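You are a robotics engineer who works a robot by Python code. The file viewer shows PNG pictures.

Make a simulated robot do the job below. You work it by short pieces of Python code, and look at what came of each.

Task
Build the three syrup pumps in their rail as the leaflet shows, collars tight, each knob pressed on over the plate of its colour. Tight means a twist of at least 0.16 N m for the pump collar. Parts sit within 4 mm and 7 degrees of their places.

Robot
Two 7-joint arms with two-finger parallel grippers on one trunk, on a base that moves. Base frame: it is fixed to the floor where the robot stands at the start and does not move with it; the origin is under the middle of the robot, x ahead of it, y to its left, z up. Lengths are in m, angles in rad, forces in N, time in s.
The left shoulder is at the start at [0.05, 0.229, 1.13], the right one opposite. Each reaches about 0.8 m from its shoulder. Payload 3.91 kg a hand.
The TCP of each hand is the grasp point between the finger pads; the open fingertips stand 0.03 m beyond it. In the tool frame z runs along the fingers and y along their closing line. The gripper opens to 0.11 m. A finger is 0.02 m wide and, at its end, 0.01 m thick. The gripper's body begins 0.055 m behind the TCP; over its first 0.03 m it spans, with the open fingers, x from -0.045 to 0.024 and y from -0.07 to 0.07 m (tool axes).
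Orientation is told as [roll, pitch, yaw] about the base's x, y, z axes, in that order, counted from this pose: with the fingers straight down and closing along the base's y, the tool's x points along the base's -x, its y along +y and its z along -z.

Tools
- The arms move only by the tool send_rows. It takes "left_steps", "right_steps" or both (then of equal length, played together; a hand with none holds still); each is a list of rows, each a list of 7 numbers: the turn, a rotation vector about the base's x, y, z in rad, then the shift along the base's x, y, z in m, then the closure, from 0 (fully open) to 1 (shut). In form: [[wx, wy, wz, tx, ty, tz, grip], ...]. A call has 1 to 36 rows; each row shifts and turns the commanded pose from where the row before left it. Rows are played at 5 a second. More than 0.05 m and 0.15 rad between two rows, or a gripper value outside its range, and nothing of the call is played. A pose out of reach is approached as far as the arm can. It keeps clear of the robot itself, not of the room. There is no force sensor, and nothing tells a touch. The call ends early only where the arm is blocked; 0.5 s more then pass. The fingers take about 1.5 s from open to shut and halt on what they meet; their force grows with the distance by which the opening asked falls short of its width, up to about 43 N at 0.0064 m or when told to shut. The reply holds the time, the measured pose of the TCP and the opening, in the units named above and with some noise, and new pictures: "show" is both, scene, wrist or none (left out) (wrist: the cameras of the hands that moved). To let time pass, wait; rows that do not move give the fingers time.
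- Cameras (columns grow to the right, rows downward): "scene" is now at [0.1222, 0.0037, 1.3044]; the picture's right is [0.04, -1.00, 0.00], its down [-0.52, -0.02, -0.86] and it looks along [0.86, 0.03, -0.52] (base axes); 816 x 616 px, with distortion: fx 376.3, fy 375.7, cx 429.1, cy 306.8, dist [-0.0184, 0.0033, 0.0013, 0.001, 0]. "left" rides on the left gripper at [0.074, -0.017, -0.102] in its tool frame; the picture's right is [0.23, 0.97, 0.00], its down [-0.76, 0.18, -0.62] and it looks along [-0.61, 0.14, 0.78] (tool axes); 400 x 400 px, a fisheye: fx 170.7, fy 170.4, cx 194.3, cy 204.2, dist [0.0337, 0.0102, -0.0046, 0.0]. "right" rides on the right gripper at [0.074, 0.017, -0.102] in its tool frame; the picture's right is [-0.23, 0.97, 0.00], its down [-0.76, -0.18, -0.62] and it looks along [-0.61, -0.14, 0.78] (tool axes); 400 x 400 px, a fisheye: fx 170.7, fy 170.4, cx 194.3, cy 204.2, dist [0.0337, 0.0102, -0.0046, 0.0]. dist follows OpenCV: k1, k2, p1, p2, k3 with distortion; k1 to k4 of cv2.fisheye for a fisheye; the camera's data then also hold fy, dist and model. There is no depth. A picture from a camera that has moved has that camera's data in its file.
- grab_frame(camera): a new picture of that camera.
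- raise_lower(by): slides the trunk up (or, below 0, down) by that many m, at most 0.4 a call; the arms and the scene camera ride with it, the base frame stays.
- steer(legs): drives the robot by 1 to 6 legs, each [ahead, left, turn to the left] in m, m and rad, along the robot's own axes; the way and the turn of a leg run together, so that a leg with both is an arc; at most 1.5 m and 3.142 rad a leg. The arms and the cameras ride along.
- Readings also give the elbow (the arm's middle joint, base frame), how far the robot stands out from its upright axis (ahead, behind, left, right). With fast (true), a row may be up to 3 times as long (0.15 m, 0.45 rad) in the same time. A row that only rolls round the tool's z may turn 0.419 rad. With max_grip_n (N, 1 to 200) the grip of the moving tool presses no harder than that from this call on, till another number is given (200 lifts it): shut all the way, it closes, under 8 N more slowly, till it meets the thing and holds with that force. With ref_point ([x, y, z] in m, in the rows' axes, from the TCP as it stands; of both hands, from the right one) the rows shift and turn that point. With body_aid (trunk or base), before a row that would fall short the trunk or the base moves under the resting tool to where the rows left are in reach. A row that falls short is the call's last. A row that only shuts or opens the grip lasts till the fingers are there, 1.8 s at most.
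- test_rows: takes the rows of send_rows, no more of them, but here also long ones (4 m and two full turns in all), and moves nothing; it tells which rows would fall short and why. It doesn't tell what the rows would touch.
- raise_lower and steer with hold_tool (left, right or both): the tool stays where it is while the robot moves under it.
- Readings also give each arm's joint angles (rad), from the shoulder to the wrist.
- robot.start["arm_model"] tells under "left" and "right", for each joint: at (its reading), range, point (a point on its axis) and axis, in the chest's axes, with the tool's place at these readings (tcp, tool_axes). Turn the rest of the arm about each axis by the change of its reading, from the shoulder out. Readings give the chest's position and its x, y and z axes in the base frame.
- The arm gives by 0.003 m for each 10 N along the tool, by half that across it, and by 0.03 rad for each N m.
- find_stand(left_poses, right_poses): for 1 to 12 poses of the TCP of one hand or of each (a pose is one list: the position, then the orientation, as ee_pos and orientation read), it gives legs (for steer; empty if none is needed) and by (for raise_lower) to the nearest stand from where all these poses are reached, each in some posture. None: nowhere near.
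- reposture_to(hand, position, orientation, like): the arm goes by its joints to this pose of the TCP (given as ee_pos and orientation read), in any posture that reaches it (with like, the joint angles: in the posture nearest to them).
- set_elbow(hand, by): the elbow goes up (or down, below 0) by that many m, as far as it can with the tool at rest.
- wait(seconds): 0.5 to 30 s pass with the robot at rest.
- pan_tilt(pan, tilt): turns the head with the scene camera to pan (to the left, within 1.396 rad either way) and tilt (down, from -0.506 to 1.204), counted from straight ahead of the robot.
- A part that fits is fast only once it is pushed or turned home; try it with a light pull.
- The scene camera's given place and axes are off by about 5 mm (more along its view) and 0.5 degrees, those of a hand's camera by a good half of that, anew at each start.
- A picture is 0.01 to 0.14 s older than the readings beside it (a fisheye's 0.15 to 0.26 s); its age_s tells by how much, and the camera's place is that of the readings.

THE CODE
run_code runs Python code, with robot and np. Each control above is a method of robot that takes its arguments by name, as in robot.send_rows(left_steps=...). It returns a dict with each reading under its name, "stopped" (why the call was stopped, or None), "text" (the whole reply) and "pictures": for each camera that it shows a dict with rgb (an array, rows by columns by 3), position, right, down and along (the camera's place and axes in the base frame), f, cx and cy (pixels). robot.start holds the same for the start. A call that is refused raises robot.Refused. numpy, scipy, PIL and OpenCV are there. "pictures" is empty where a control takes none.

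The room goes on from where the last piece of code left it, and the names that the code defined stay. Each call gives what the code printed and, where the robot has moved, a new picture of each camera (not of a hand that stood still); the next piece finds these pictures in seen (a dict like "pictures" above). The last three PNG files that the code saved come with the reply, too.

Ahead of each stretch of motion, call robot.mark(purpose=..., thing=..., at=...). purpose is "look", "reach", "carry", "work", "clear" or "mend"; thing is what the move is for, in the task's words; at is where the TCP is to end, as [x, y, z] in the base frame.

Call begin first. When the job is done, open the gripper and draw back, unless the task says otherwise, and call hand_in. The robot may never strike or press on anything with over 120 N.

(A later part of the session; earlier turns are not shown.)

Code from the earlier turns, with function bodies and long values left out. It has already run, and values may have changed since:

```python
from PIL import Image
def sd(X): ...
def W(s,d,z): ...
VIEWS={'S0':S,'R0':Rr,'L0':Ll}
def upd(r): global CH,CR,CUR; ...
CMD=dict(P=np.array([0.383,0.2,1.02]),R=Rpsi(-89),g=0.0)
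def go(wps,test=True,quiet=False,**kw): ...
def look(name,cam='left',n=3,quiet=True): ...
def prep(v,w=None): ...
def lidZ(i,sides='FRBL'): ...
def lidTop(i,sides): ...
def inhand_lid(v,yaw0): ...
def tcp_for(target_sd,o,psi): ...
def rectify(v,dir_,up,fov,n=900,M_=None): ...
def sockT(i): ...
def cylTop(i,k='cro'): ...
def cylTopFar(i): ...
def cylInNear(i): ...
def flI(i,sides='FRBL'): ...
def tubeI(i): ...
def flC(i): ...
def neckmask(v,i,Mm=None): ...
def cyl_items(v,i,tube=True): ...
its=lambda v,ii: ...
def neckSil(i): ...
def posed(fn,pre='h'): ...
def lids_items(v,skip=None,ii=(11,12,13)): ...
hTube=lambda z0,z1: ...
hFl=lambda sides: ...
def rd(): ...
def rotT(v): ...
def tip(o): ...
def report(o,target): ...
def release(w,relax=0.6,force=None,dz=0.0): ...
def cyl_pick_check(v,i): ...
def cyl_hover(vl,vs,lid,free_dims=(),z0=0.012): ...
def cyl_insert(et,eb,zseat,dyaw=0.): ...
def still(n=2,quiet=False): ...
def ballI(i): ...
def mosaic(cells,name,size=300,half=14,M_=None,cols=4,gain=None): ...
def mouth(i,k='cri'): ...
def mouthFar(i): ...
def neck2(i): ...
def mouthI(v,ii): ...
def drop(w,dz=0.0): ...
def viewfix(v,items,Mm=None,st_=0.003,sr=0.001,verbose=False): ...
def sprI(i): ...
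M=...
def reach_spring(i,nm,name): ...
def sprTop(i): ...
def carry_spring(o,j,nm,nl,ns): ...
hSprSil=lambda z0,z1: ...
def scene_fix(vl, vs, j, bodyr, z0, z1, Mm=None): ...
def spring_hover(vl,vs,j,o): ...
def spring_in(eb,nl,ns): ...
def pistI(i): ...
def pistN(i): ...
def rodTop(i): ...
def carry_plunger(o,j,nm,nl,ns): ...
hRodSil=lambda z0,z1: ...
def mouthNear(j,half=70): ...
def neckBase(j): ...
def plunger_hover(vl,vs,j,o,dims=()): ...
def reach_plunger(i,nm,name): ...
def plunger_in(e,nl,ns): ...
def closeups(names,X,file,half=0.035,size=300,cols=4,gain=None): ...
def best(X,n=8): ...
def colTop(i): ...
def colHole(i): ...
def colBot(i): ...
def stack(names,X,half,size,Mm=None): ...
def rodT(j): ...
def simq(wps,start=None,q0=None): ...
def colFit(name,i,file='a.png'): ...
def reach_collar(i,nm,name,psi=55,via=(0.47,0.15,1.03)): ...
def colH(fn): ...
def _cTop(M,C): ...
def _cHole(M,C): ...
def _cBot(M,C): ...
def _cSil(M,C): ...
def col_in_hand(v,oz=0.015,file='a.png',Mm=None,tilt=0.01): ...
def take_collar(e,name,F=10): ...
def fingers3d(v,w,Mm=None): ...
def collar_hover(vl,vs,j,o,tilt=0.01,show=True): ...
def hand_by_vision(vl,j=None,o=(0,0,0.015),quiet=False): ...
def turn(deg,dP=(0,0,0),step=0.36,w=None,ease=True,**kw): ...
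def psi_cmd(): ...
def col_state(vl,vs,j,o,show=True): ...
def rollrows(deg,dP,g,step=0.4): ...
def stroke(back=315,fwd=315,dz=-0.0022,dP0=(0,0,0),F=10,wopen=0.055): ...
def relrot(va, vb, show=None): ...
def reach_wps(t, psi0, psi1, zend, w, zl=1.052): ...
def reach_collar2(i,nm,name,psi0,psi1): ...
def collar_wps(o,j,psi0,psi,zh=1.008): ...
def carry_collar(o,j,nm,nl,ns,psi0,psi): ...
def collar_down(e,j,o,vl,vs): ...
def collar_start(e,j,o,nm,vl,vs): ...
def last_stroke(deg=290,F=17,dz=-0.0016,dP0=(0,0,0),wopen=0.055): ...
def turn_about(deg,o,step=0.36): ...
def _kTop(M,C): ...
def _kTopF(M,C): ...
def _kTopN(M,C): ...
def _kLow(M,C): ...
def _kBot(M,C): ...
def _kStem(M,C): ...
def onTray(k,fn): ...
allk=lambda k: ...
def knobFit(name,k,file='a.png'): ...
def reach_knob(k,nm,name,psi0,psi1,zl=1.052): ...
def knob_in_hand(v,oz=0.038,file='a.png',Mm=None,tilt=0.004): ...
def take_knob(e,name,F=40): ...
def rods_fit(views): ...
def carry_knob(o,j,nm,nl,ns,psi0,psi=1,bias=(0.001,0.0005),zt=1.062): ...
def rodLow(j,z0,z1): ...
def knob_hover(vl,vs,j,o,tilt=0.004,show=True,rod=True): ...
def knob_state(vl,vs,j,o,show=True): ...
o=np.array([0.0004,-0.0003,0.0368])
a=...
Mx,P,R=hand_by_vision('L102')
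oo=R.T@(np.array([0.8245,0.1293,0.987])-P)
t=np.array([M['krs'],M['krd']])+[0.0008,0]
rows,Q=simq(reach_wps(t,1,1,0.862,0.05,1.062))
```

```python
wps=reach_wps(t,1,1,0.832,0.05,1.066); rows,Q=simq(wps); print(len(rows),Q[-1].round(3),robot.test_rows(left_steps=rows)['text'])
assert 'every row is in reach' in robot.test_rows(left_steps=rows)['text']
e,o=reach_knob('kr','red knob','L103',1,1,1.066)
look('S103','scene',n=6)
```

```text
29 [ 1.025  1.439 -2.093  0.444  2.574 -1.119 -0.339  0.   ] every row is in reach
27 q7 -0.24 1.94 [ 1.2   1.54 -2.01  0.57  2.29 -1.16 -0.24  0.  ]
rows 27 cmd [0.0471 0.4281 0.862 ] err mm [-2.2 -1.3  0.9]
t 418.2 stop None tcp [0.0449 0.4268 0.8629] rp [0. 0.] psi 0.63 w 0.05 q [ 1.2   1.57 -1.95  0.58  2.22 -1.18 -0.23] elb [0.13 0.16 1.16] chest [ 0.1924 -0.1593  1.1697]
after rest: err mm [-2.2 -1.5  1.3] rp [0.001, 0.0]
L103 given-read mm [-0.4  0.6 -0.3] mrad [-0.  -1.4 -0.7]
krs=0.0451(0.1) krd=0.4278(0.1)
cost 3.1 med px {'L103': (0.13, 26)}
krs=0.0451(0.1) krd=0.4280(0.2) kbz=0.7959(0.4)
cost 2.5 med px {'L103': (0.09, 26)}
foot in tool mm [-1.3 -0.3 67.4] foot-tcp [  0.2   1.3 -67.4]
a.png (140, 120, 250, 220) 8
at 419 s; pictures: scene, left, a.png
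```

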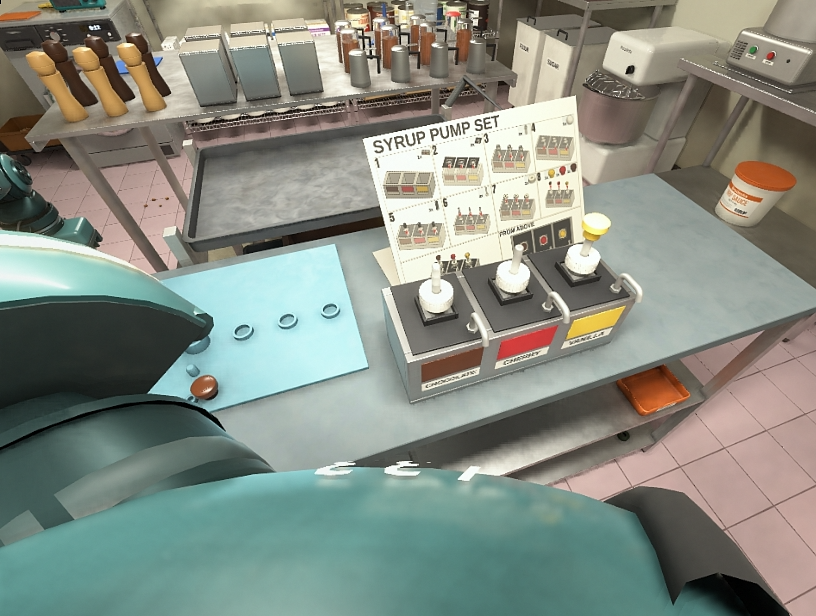

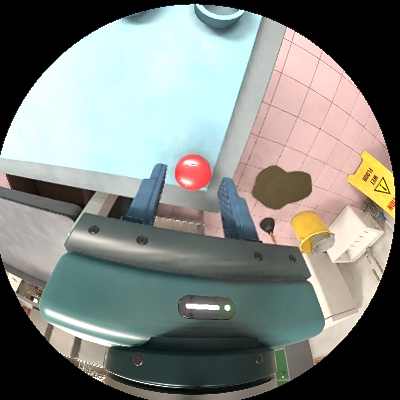

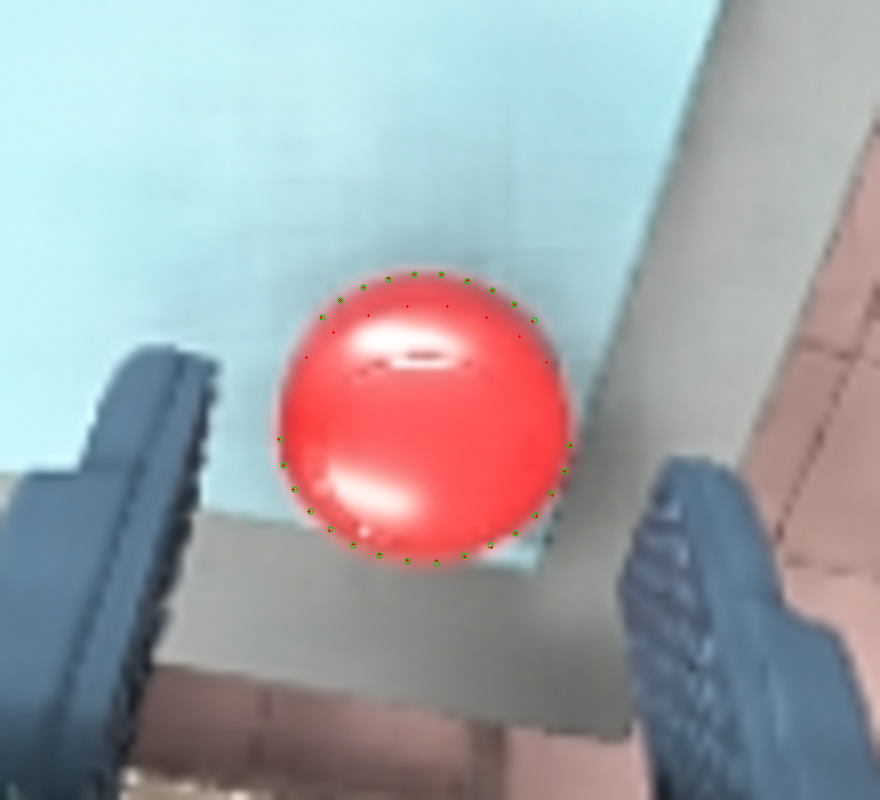

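```python
o,Mh=take_knob(e,'L104')
assert 0.032<CUR['left_width']<0.037 and abs(o[0])<0.002
Mr2,_=rods_fit([('S103',(11,12)),('L97',(12,)),('L98',(12,)),('L101',(12,)),('L102',(12,)),('L94',(11,))])
for k in ('p12s','p12d'): M[k]=Mr2[k]
carry_knob(o,12,'red knob','L105','S105',1,bias=(0.002,0.0003))
Mh,e1,e0=knob_hover('L105','S105',12,o)
```

```text
rows 3 cmd [0.0473 0.4295 0.8326] err mm [-0.4 -0.2  2.9]
t 419.7 stop None tcp [0.0469 0.4293 0.8355] rp [0. 0.] psi 0.63 w 0.0441 q [ 1.03  1.46 -2.01  0.46  2.48 -1.14 -0.32] elb [0.15 0.17 1.13] chest [ 0.1921 -0.1593  1.1696]
t 420.2 stop None tcp [0.0469 0.4293 0.8353] rp [0.002 0.002] psi 0.58 w 0.0342 q [ 1.03  1.46 -2.01  0.46  2.48 -1.14 -0.32] elb [0.15 0.17 1.13] chest [ 0.1922 -0.1594  1.1696]
L104 given-read mm [0.6 1.6 1.6] mrad [ 1.5 -1.7 -1.6]
hs=0.0469(0.2) hd=0.4291(0.3) hz=0.7973(0.4) ha=-0.0004(3.9) hb=-0.0009(4.0)
cost 12.8 med px {'L104': (0.13, 23)}
foot in tool mm [ 0.1 -0.1 38. ]
a.png (150, 135, 240, 220) 9
p11s=0.5908(0.1) p11d=0.1258(0.1) p12s=0.7075(0.1) p12d=0.1278(0.1) p13s=0.8248(2.0) p13d=0.1295(2.0) rtz=0.9973(0.1)
cost 30.3 med px {'S103': (0.19, 39), 'L97': (0.07, 20), 'L98': (0.11, 20), 'L101': (0.12, 20), 'L102': (0.15, 20), 'L94': (0.18, 11)}
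end [ 1.56  0.58 -1.36  1.61  1.57 -1.77  1.91  0.  ] 25
rows 25 cmd [0.7095 0.1282 1.0395] err mm [-0.9 -0.2  0.6]
t 425.5 stop None tcp [0.7087 0.128  1.0401] rp [0.004 0.002] psi 0.58 w 0.0342 q [ 1.53  0.58 -1.34  1.61  1.54 -1.78  1.9 ] elb [0.42 0.21 1.17] chest [ 0.1918 -0.1593  1.1748]
after rest: err mm [-0.9 -0.2  1.1] rp [0.002, 0.002]
L105 given-read mm [-0.3  2.3 -0.2] mrad [ 3.1 -0.9 -0.3]
lids [0.5922, 0.7082, 0.8242, 0.1259, 0.1286, 0.1306] view [-1.6 -0.3  0.3  0.3 -0.6  5.4]
p12s=0.7071(0.3) p12d=0.1275(0.4)
cost 3.3 med px {'L105': (0.26, 1), 'S105': (0.12, 10)}
hs=0.7067(0.2) hd=0.1270(0.2) hz=1.0036(0.2) ha=-0.0033(3.7) hb=0.0008(3.9)
cost 18.0 med px {'L105': (0.23, 23), 'S105': (0.39, 14)}
foot in tool [ 0.7 -0.  37.3] rod-foot [0.4 0.6] earlier rod-foot [0.8 0.8] foot z 1.0036 tcp(vision)-cmd [-2.7 -0.5  1.3]
a.png (150, 125, 240, 215) 10
b.png (483, 212, 553, 297) 11
at 426 s; pictures: scene, left, a.png, b.png
```

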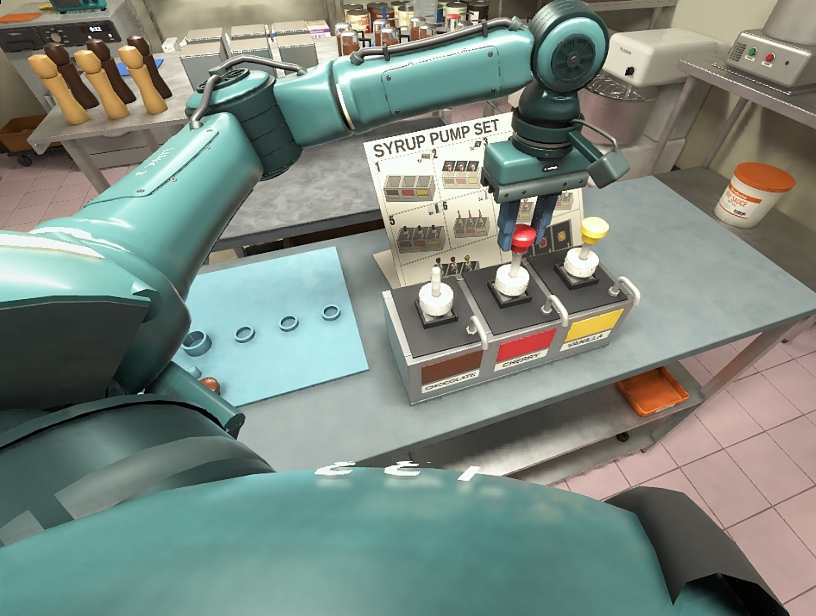

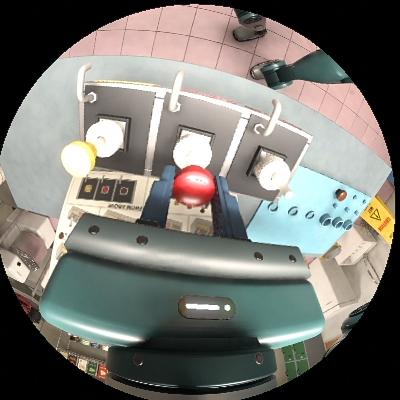

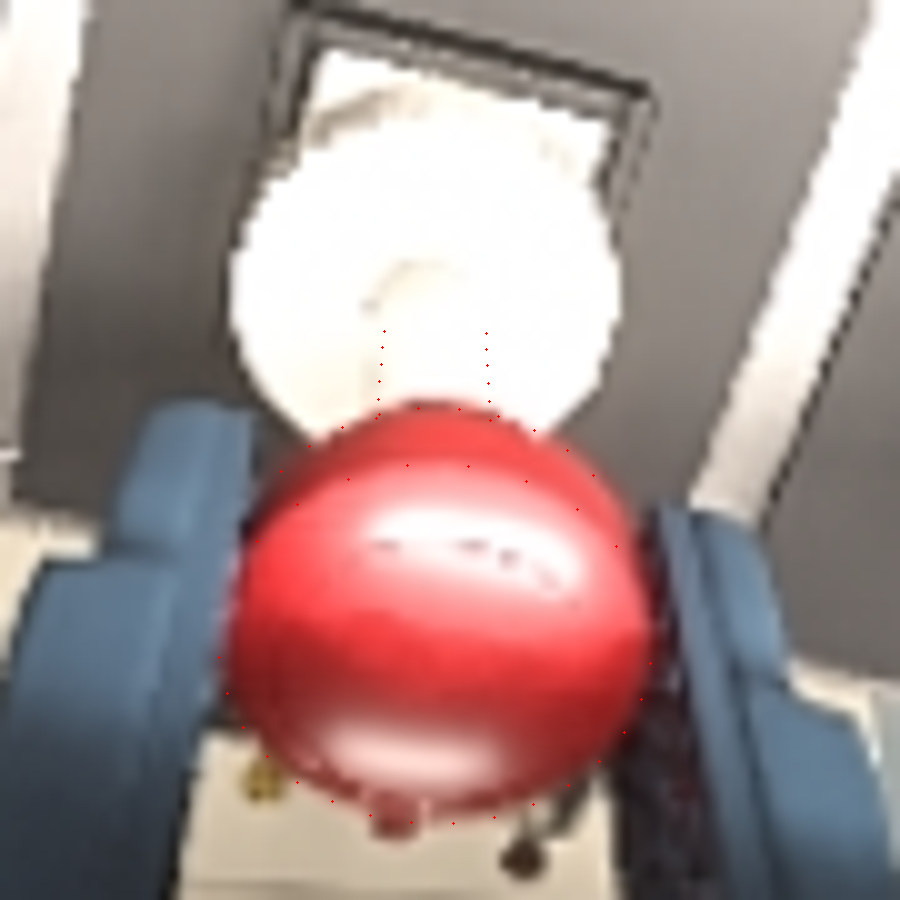

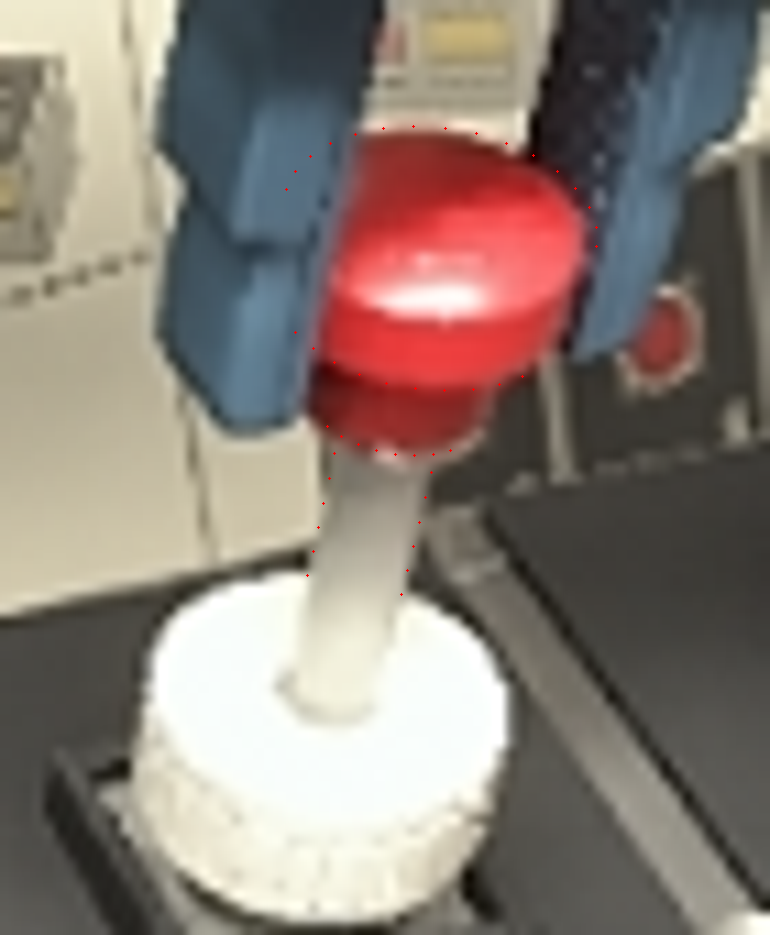

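```python
def knob_on(e,j,o,zf,nm,vl,vs):
    Pn=CMD['P']+np.r_[e,0]; z0=(sd(CUR['left_ee_pos'])-CMD['P'])[2]; d0=zf-0.987
    go([dict(P=Pn+[0,0,-0.002],v=0.003,b=0.001),dict(P=Pn+[0,0,-(d0-0.004)],v=0.0035)])
    give=(sd(CUR['left_ee_pos'])-CMD['P'])[2]-z0; print('give mm',round(give*1e3,1)); assert give<0.003
    robot.mark(purpose='work',thing=nm,at=W(Pn[0],Pn[1],0.987+o[2]).tolist())
    go([dict(P=Pn+[0,0,-(d0+0.012)],v=0.004)]); still(1)
    return knob_state(vl,vs,j,o)
o=np.array([0.0005,0,0.0375])
Mh,e1,e0=knob_on(np.array([0.0008,0.0007]),12,o,1.0036,'red knob','L106','S106')
```

```text
rows 4 cmd [0.7103 0.1289 1.0269] err mm [-3.1  1.3  1.6]
t 427.1 stop None tcp [0.7072 0.1302 1.0285] rp [0.004 0.002] psi 0.58 w 0.0342 q [ 1.5   0.59 -1.35  1.62  1.52 -1.76  1.9 ] elb [0.42 0.2  1.16] chest [ 0.1918 -0.1593  1.1748]
give mm 0.5
rows 4 cmd [0.7103 0.1289 1.0109] err mm [-0.9 -0.8 12.1]
t 428.3 stop None tcp [0.7094 0.1281 1.023 ] rp [0. 0.] psi 0.58 w 0.0342 q [ 1.49  0.58 -1.35  1.61  1.51 -1.75  1.9 ] elb [0.42 0.2  1.16] chest [ 0.1898 -0.1589  1.1764]
after rest: err mm [-0.9 -0.7 12.1] rp [0.0, 0.0]
L106 given-read mm [-0.   0.1  1.1] mrad [ 0.8  0.3 -2.6]
lids [0.5923, 0.7082, 0.824, 0.1259, 0.1285, 0.1306] view [-0.5 -0.2  0.2 -0.4 -0.1  4.3]
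hs=0.7088(0.2) hd=0.1273(0.2) hz=0.9858(0.2) ha=-0.0033(3.7) hb=0.0008(3.9)
cost 22.0 med px {'L106': (0.26, 24), 'S106': (0.46, 15)}
foot in tool [ 0.6 -0.2 37.4] rod-foot [-1.3  0.5] earlier rod-foot [-1.3  0.5] foot z 0.9858 tcp(vision)-cmd [-1.7 -1.1 12.3]
a.png (150, 125, 240, 215) 10
b.png (482, 221, 552, 306) 11
at 429 s; pictures: scene, left, a.png, b.png
```

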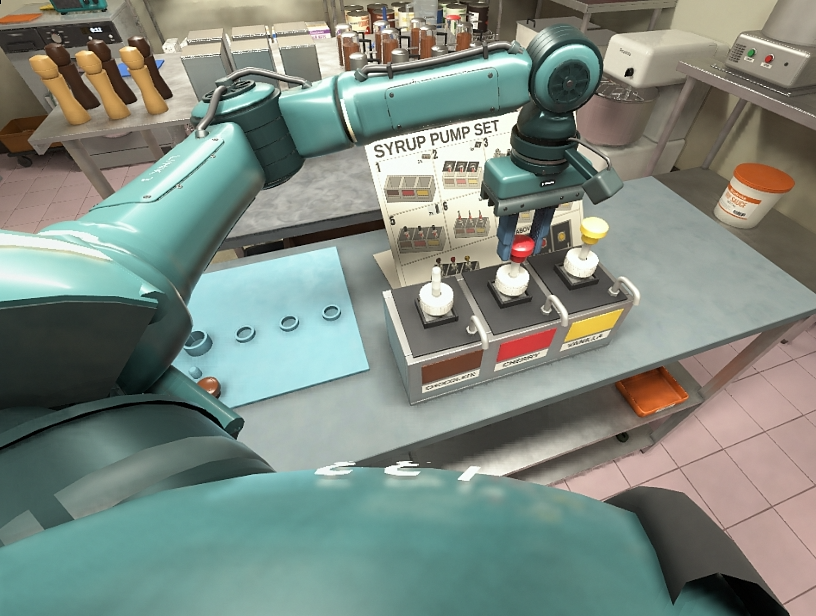

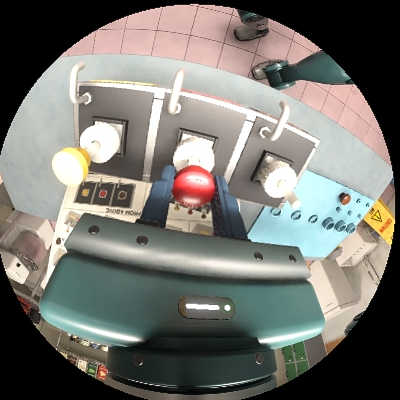

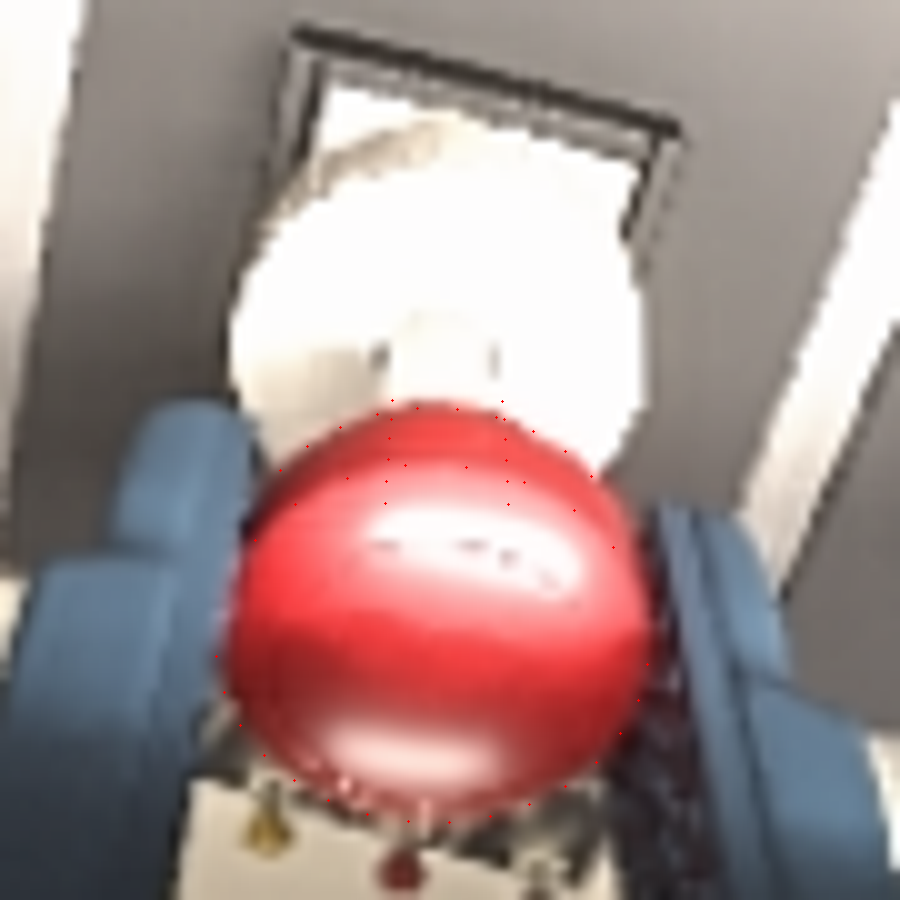

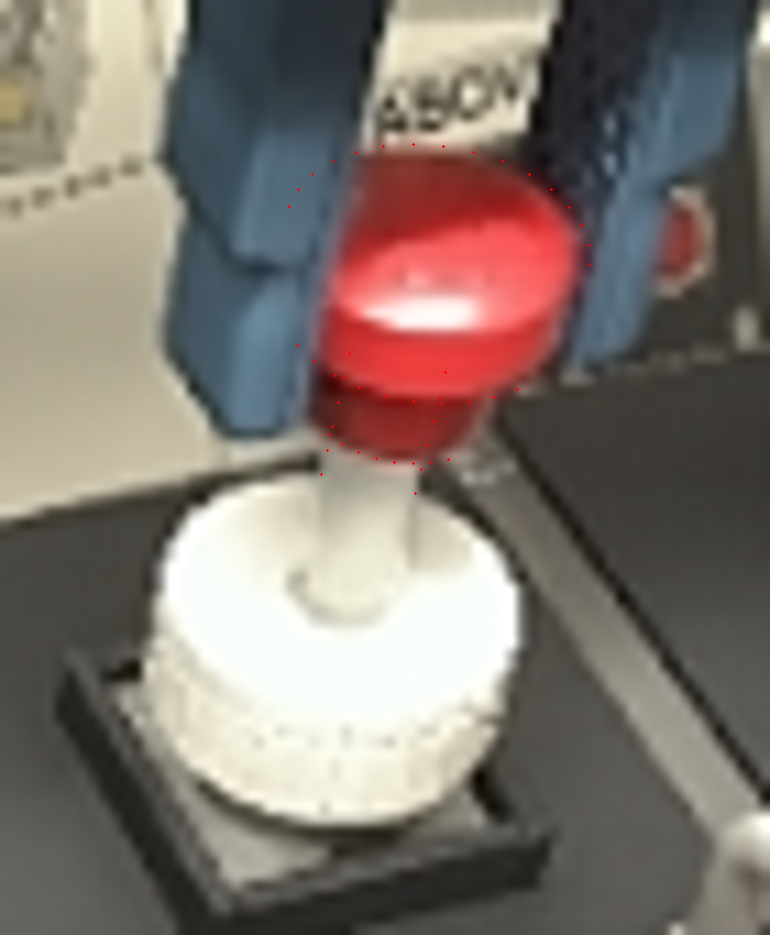

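```python
def pull_test(j,o,nm,vl,vs,vh,box):
    robot.mark(purpose='work',thing=nm+' (light pull)',at=W(CMD['P'][0],CMD['P'][1],CMD['P'][2]+0.028).tolist())
    go([dict(P=CMD['P']+[0,0,0.0282],v=0.007)]); still(1)
    Mh,e1,e0=knob_state(vl,vs,j,o,show=False)
    a=np.concatenate([np.array(Image.fromarray(VIEWS['S'+v]['rgb']).crop(box).resize(((box[2]-box[0])*9,(box[3]-box[1])*9),Image.BICUBIC)) for v in (vh,vs[1:])],1); Image.fromarray(a).save('a.png')
    a=np.concatenate([np.array(Image.fromarray(VIEWS['L'+v]['rgb']).crop((160,118,230,212)).resize((560,752),Image.BICUBIC)) for v in (vh,vs[1:])],1); Image.fromarray(a).save('b.png')
pull_test(12,o,'red knob','L107','S107','105',(483,215,548,310))
```

```text
rows 5 cmd [0.7103 0.1289 1.0391] err mm [-0.6  1.8 -0.2]
t 429.8 stop None tcp [0.7097 0.1307 1.0389] rp [0.002 0.002] psi 0.58 w 0.0342 q [ 1.52  0.58 -1.33  1.61  1.54 -1.78  1.9 ] elb [0.43 0.2  1.16] chest [ 0.1918 -0.1582  1.1754]
after rest: err mm [-0.5  1.7  0.1] rp [0.002, 0.002]
L107 given-read mm [ 0.8  1.3 -1. ] mrad [ 1.5  0.2 -2.3]
lids [0.5922, 0.7082, 0.8242, 0.1261, 0.1285, 0.1306] view [-1.4 -1.   0.6  0.1 -0.5  6.2]
hs=0.7079(0.2) hd=0.1287(0.2) hz=1.0025(0.2) ha=-0.0043(3.7) hb=0.0012(3.9)
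cost 17.8 med px {'L107': (0.29, 25), 'S107': (0.36, 14)}
foot in tool [ 0.7  0.  37.3] rod-foot [-0.4 -1. ] earlier rod-foot [-0.4 -1. ] foot z 1.0025 tcp(vision)-cmd [-2.3  0.6  0.6]
at 430 s; pictures: scene, left, a.png, b.png
```

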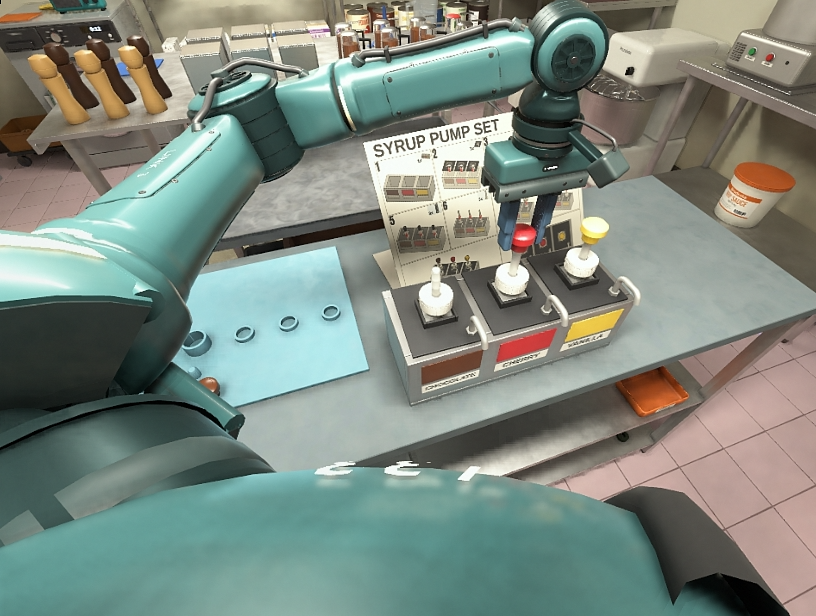

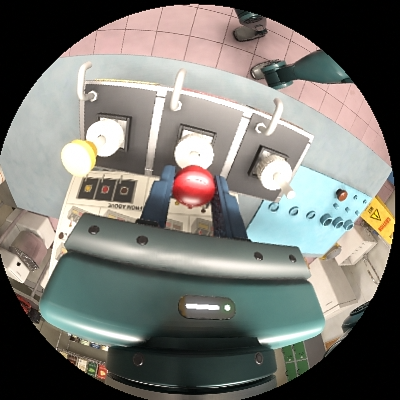

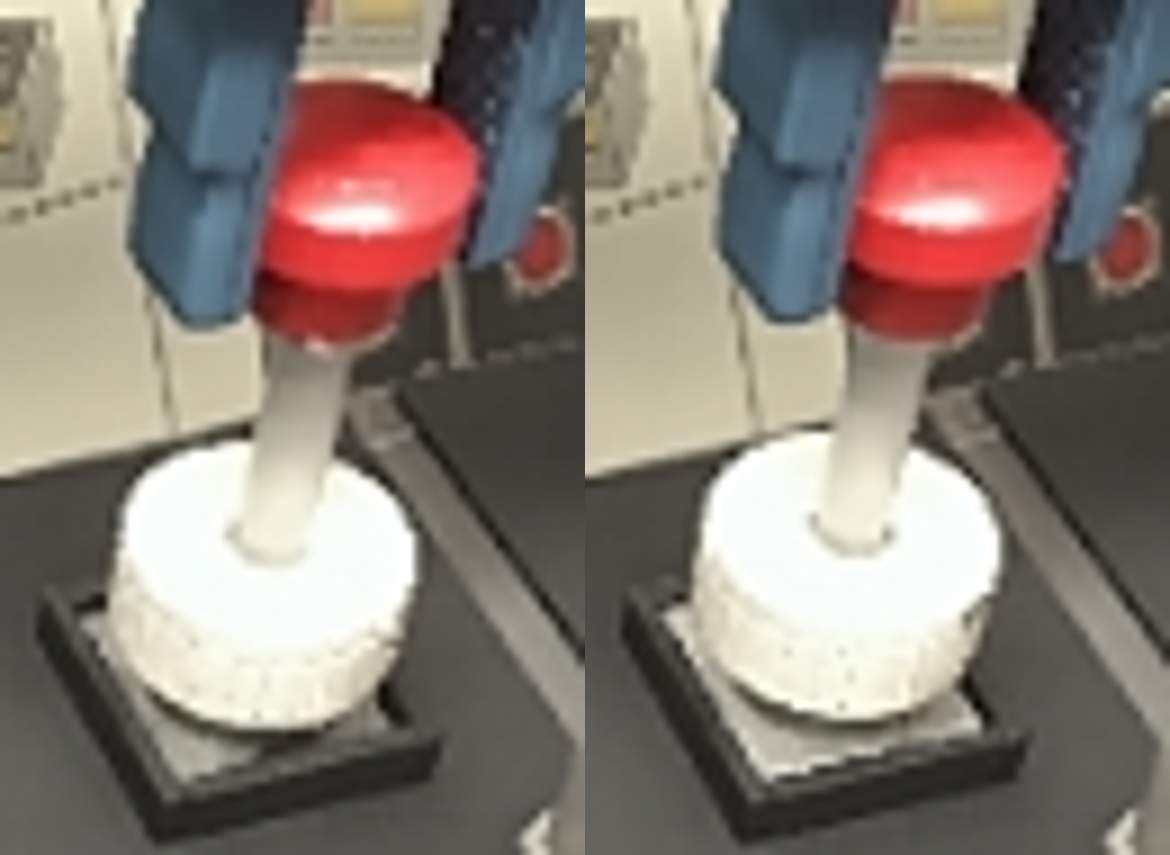

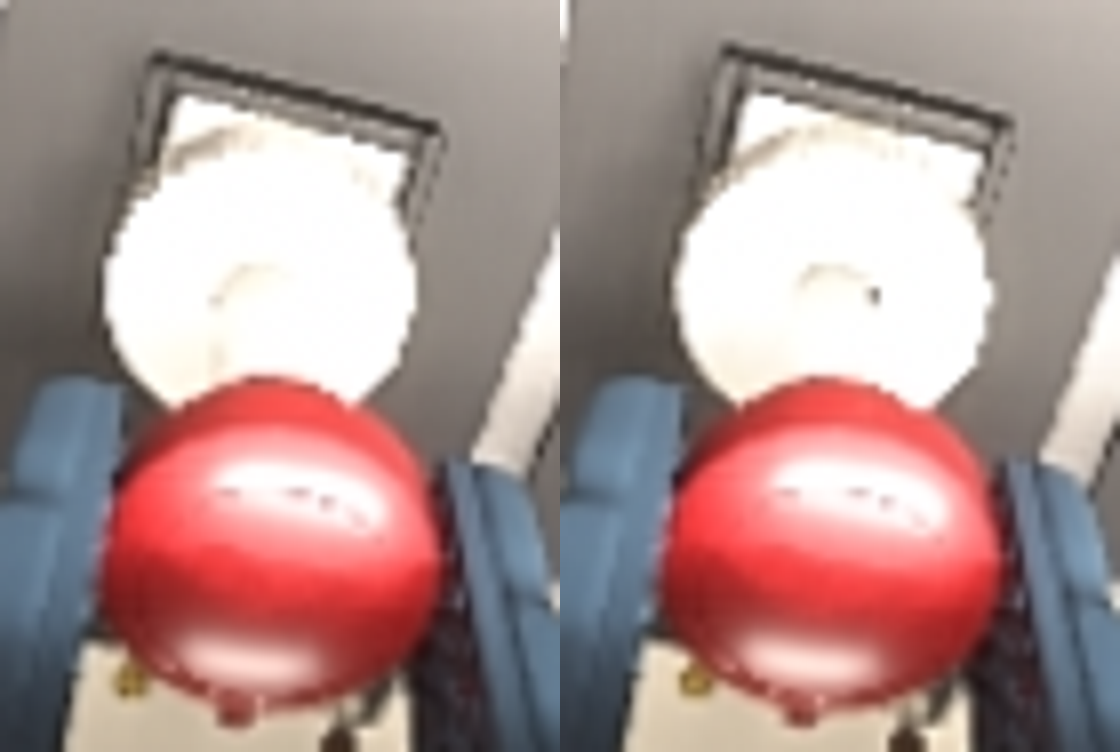

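```python
def knob_leave(j,nm,vl,vs,dz=-0.018):
    go([dict(P=CMD['P']+[0,0,dz],v=0.006)])
    robot.mark(purpose='clear',thing=nm,at=W(CMD['P'][0],CMD['P'][1],1.07).tolist())
    drop(0.05); look(vl,n=5); look(vs,'scene',n=4); prep(vl)
    Mx,P,R=hand_by_vision(vl); oo=R.T@(np.array([M['p%ds'%j],M['p%dd'%j],0.9865])-P)
    Mh,e1,e0=knob_hover(vl,vs,j,oo,rod=False,show=False); assert 0.984<Mh['hz']<0.9885
knob_leave(12,'red knob','L108','S108')
e,o=reach_knob('kb','brown knob','L109',1,-35,1.066)
look('S109','scene',n=6)
```

```text
rows 4 cmd [0.7103 0.1289 1.0211] err mm [-0.4  0.9  3. ]
t 431.2 stop None tcp [0.7099 0.1298 1.0241] rp [0.002 0.   ] psi 0.58 w 0.0342 q [ 1.49  0.58 -1.34  1.62  1.51 -1.76  1.9 ] elb [0.42 0.2  1.16] chest [ 0.1915 -0.158   1.1755]
t 432.2 stop None tcp [0.7083 0.1296 1.0222] rp [0.002 0.   ] psi 0.58 w 0.0503 q [ 1.49  0.58 -1.34  1.62  1.51 -1.76  1.9 ] elb [0.42 0.2  1.16] chest [ 0.1915 -0.1581  1.1755]
L108 given-read mm [-0.2  0.8 -1.3] mrad [ 2.9 -0.3 -1. ]
L108 vision-cmd mm [-2.1 -0.3  1.7] mrad [-0.3  2.  -3.4] n 85
lids [0.5922, 0.7081, 0.824, 0.1259, 0.1285, 0.1307] view [ 0.  -1.   0.4 -0.5 -0.7  4.3]
hs=0.7080(0.1) hd=0.1281(0.2) hz=0.9858(0.2) ha=-0.0033(3.6) hb=0.0019(3.8)
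cost 30.1 med px {'L108': (0.22, 32), 'S108': (0.32, 24)}
foot in tool [ 0.3  0.  36.7] rod-foot [-0.5 -0.3] earlier rod-foot [-0.5 -0.3] foot z 0.9858 tcp(vision)-cmd [-2.3 -0.5  1.4]
18 q7 0.43 1.9 [ 1.16  2.11 -1.84  2.27  1.31 -0.96  0.48  0.  ]
rows 18 cmd [0.2424 0.1656 0.862 ] err mm [-2.9  1.5  1.4]
t 436.2 stop None tcp [0.2395 0.1671 0.8634] rp [-0.004 -0.004] psi -35.18 w 0.0503 q [ 1.28  2.14 -1.92  2.27  1.29 -1.01  0.43] elb [0.03 0.03 1.22] chest [ 0.1922 -0.1596  1.1776]
after rest: err mm [-2.8  1.2  1.8] rp [-0.004, -0.004]
L109 given-read mm [1.1 1.  0.1] mrad [-1.5 -1.9 -2.7]
kbs=0.2419(0.1) kbd=0.1662(0.1)
cost 1.7 med px {'L109': (0.09, 24)}
kbs=0.2420(0.1) kbd=0.1663(0.2) kbz=0.7961(0.4)
cost 8.9 med px {'L109': (0.11, 32)}
foot in tool mm [-0.7 -1.9 67.7] foot-tcp [  2.3  -0.5 -67.7]
a.png (140, 120, 250, 220) 8
at 437 s; pictures: scene, left, a.png
```

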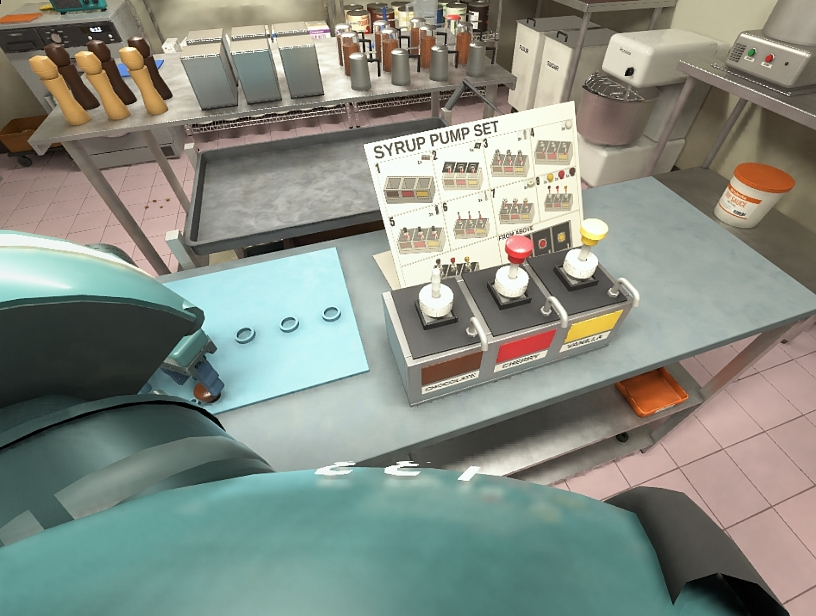

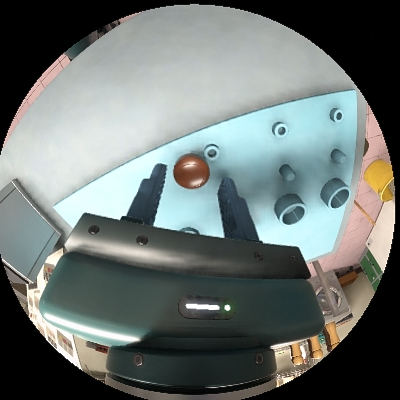

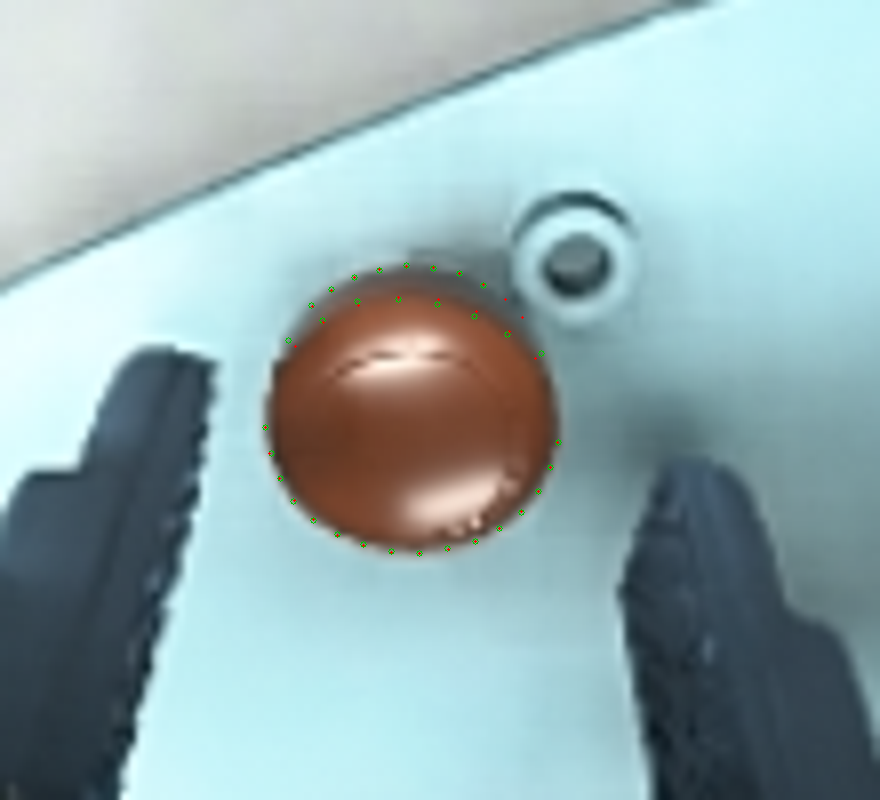

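```python
o,Mh=take_knob(e,'L110')
assert 0.032<CUR['left_width']<0.037 and abs(o[0])<0.002
Mr2,_=rods_fit([('S109',(11,)),('L105',(11,)),('L106',(11,)),('L107',(11,)),('L108',(11,))])
for k in ('p11s','p11d'): M[k]=Mr2[k]
carry_knob(o,11,'brown knob','L111','S111',-35,bias=(0.0024,0.0005))
Mh,e1,e0=knob_hover('L111','S111',11,o)
```

```text
rows 3 cmd [0.2448 0.1651 0.8323] err mm [-0.5 -1.7  1.8]
t 437.8 stop None tcp [0.2442 0.1634 0.8341] rp [-0.004 -0.004] psi -35.06 w 0.0443 q [ 1.27  2.08 -1.99  2.24  1.23 -0.95  0.49] elb [0.04 0.04 1.2 ] chest [ 0.1912 -0.159   1.1703]
t 439.0 stop None tcp [0.2442 0.1634 0.8341] rp [-0.004 -0.004] psi -35.06 w 0.0335 q [ 1.27  2.08 -1.99  2.24  1.23 -0.95  0.49] elb [0.04 0.04 1.2 ] chest [ 0.1912 -0.159   1.1703]
L110 given-read mm [0.7 1.4 0.2] mrad [-1.4  0.8 -0.5]
hs=0.2450(0.2) hd=0.1648(0.3) hz=0.7951(0.4) ha=-0.0025(3.9) hb=0.0017(3.9)
cost 5.5 med px {'L110': (0.19, 25)}
foot in tool mm [-1.5  0.3 39. ]
a.png (150, 135, 240, 220) 9
p11s=0.5908(0.1) p11d=0.1262(0.1) p12s=0.7075(2.0) p12d=0.1278(2.0) p13s=0.8248(2.0) p13d=0.1295(2.0) rtz=0.9968(0.2)
cost 30.9 med px {'S109': (0.29, 19), 'L105': (0.19, 18), 'L106': (0.24, 17), 'L107': (0.29, 19), 'L108': (0.27, 18)}
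end [ 1.47  0.93 -1.25  2.03  1.63 -1.82  1.99  0.  ] 16
rows 16 cmd [0.5932 0.1252 1.0405] err mm [-1.5 -0.9  1.8]
t 442.6 stop None tcp [0.5917 0.1244 1.0423] rp [-0.003 -0.002] psi 0.69 w 0.0335 q [ 1.48  0.94 -1.26  2.04  1.63 -1.81  1.98] elb [0.31 0.22 1.16] chest [ 0.1912 -0.159   1.1702]
after rest: err mm [-1.8 -0.9  1.9] rp [-0.001, -0.001]
L111 given-read mm [-1.3  2.  -0.1] mrad [ 0.1  0.1 -0.7]
lids [0.5923, 0.7081, 0.8241, 0.1259, 0.1285, 0.1306] view [-0.9 -0.5 -0.1 -0.7 -0.4  5.1]
p11s=0.5913(0.3) p11d=0.1260(0.7)
cost 3.6 med px {'S111': (0.16, 8)}
hs=0.5902(0.1) hd=0.1246(0.2) hz=1.0038(0.3) ha=-0.0045(3.7) hb=0.0011(3.9)
cost 23.6 med px {'L111': (0.18, 25), 'S111': (0.36, 22)}
foot in tool [-0.9  0.1 38.5] rod-foot [1.1 1.4] earlier rod-foot [0.6 1.6] foot z 1.0038 tcp(vision)-cmd [-3.  -1.5  1.7]
a.png (150, 125, 240, 215) 10
b.png (400, 228, 470, 313) 11
at 443 s; pictures: scene, left, a.png, b.png
```

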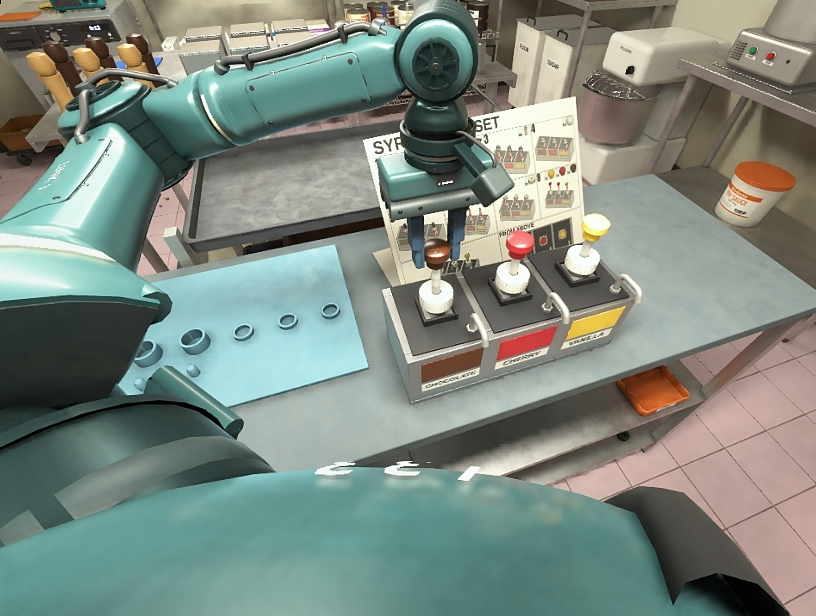

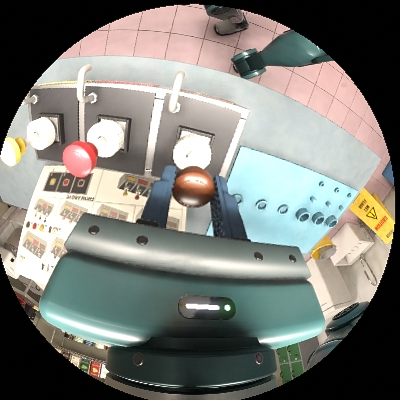

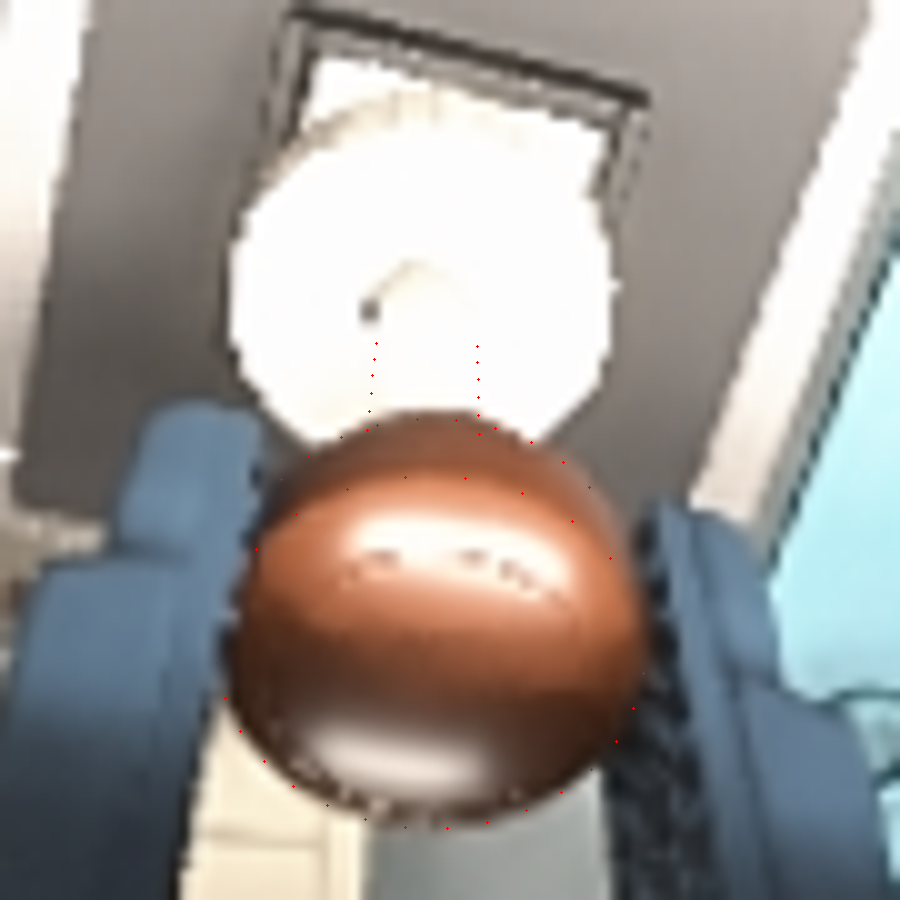

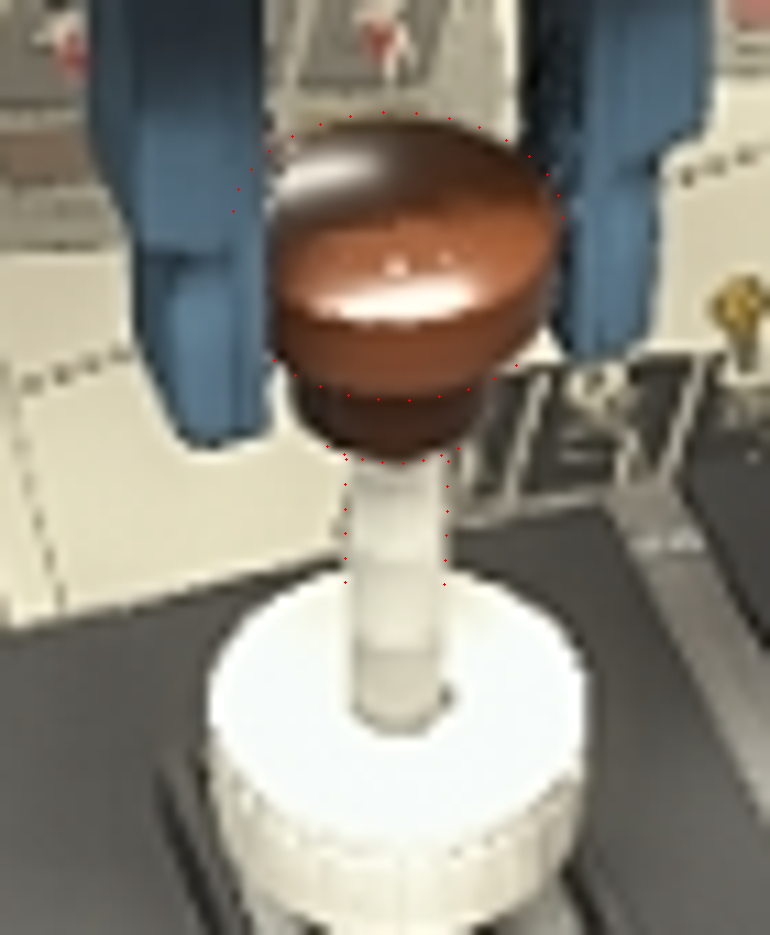

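```python
o=np.array([-0.001,0,0.0385])
Mh,e1,e0=knob_on(np.array([0.0008,0.0014]),11,o,1.0040,'brown knob','L112','S112')
```

```text
rows 5 cmd [0.594  0.1266 1.0275] err mm [-1.8 -0.6  1.2]
t 444.4 stop None tcp [0.5922 0.126  1.0287] rp [-0.001 -0.002] psi 0.69 w 0.0335 q [ 1.46  0.94 -1.27  2.04  1.61 -1.78  1.98] elb [0.31 0.22 1.15] chest [ 0.1913 -0.159   1.1702]
give mm -0.7
rows 4 cmd [0.594  0.1266 1.0115] err mm [-1.6  0.1 12.5]
t 445.5 stop None tcp [0.5924 0.1267 1.024 ] rp [-0.007 -0.008] psi 0.58 w 0.0335 q [ 1.44  0.94 -1.28  2.05  1.58 -1.77  1.98] elb [0.31 0.22 1.15] chest [ 0.191  -0.1593  1.1706]
after rest: err mm [-1.5  0.  12.5] rp [-0.007, -0.008]
L112 given-read mm [1. 0. 0.] mrad [-2.9  0.  -2.7]
lids [0.5924, 0.7081, 0.8241, 0.1262, 0.1285, 0.1305] view [-1.  -1.8 -0.5 -1.  -0.5  4.6]
hs=0.5916(0.2) hd=0.1252(0.2) hz=0.9859(0.3) ha=-0.0050(3.7) hb=-0.0003(3.9)
cost 24.4 med px {'L112': (0.25, 24), 'S112': (0.39, 21)}
foot in tool [-0.2 -0.1 37.5] rod-foot [-0.8  1. ] earlier rod-foot [-0.8  1. ] foot z 0.9859 tcp(vision)-cmd [-2.8 -2.  11.8]
a.png (150, 125, 240, 215) 10
b.png (401, 238, 471, 323) 11
at 446 s; pictures: scene, left, a.png, b.png
```

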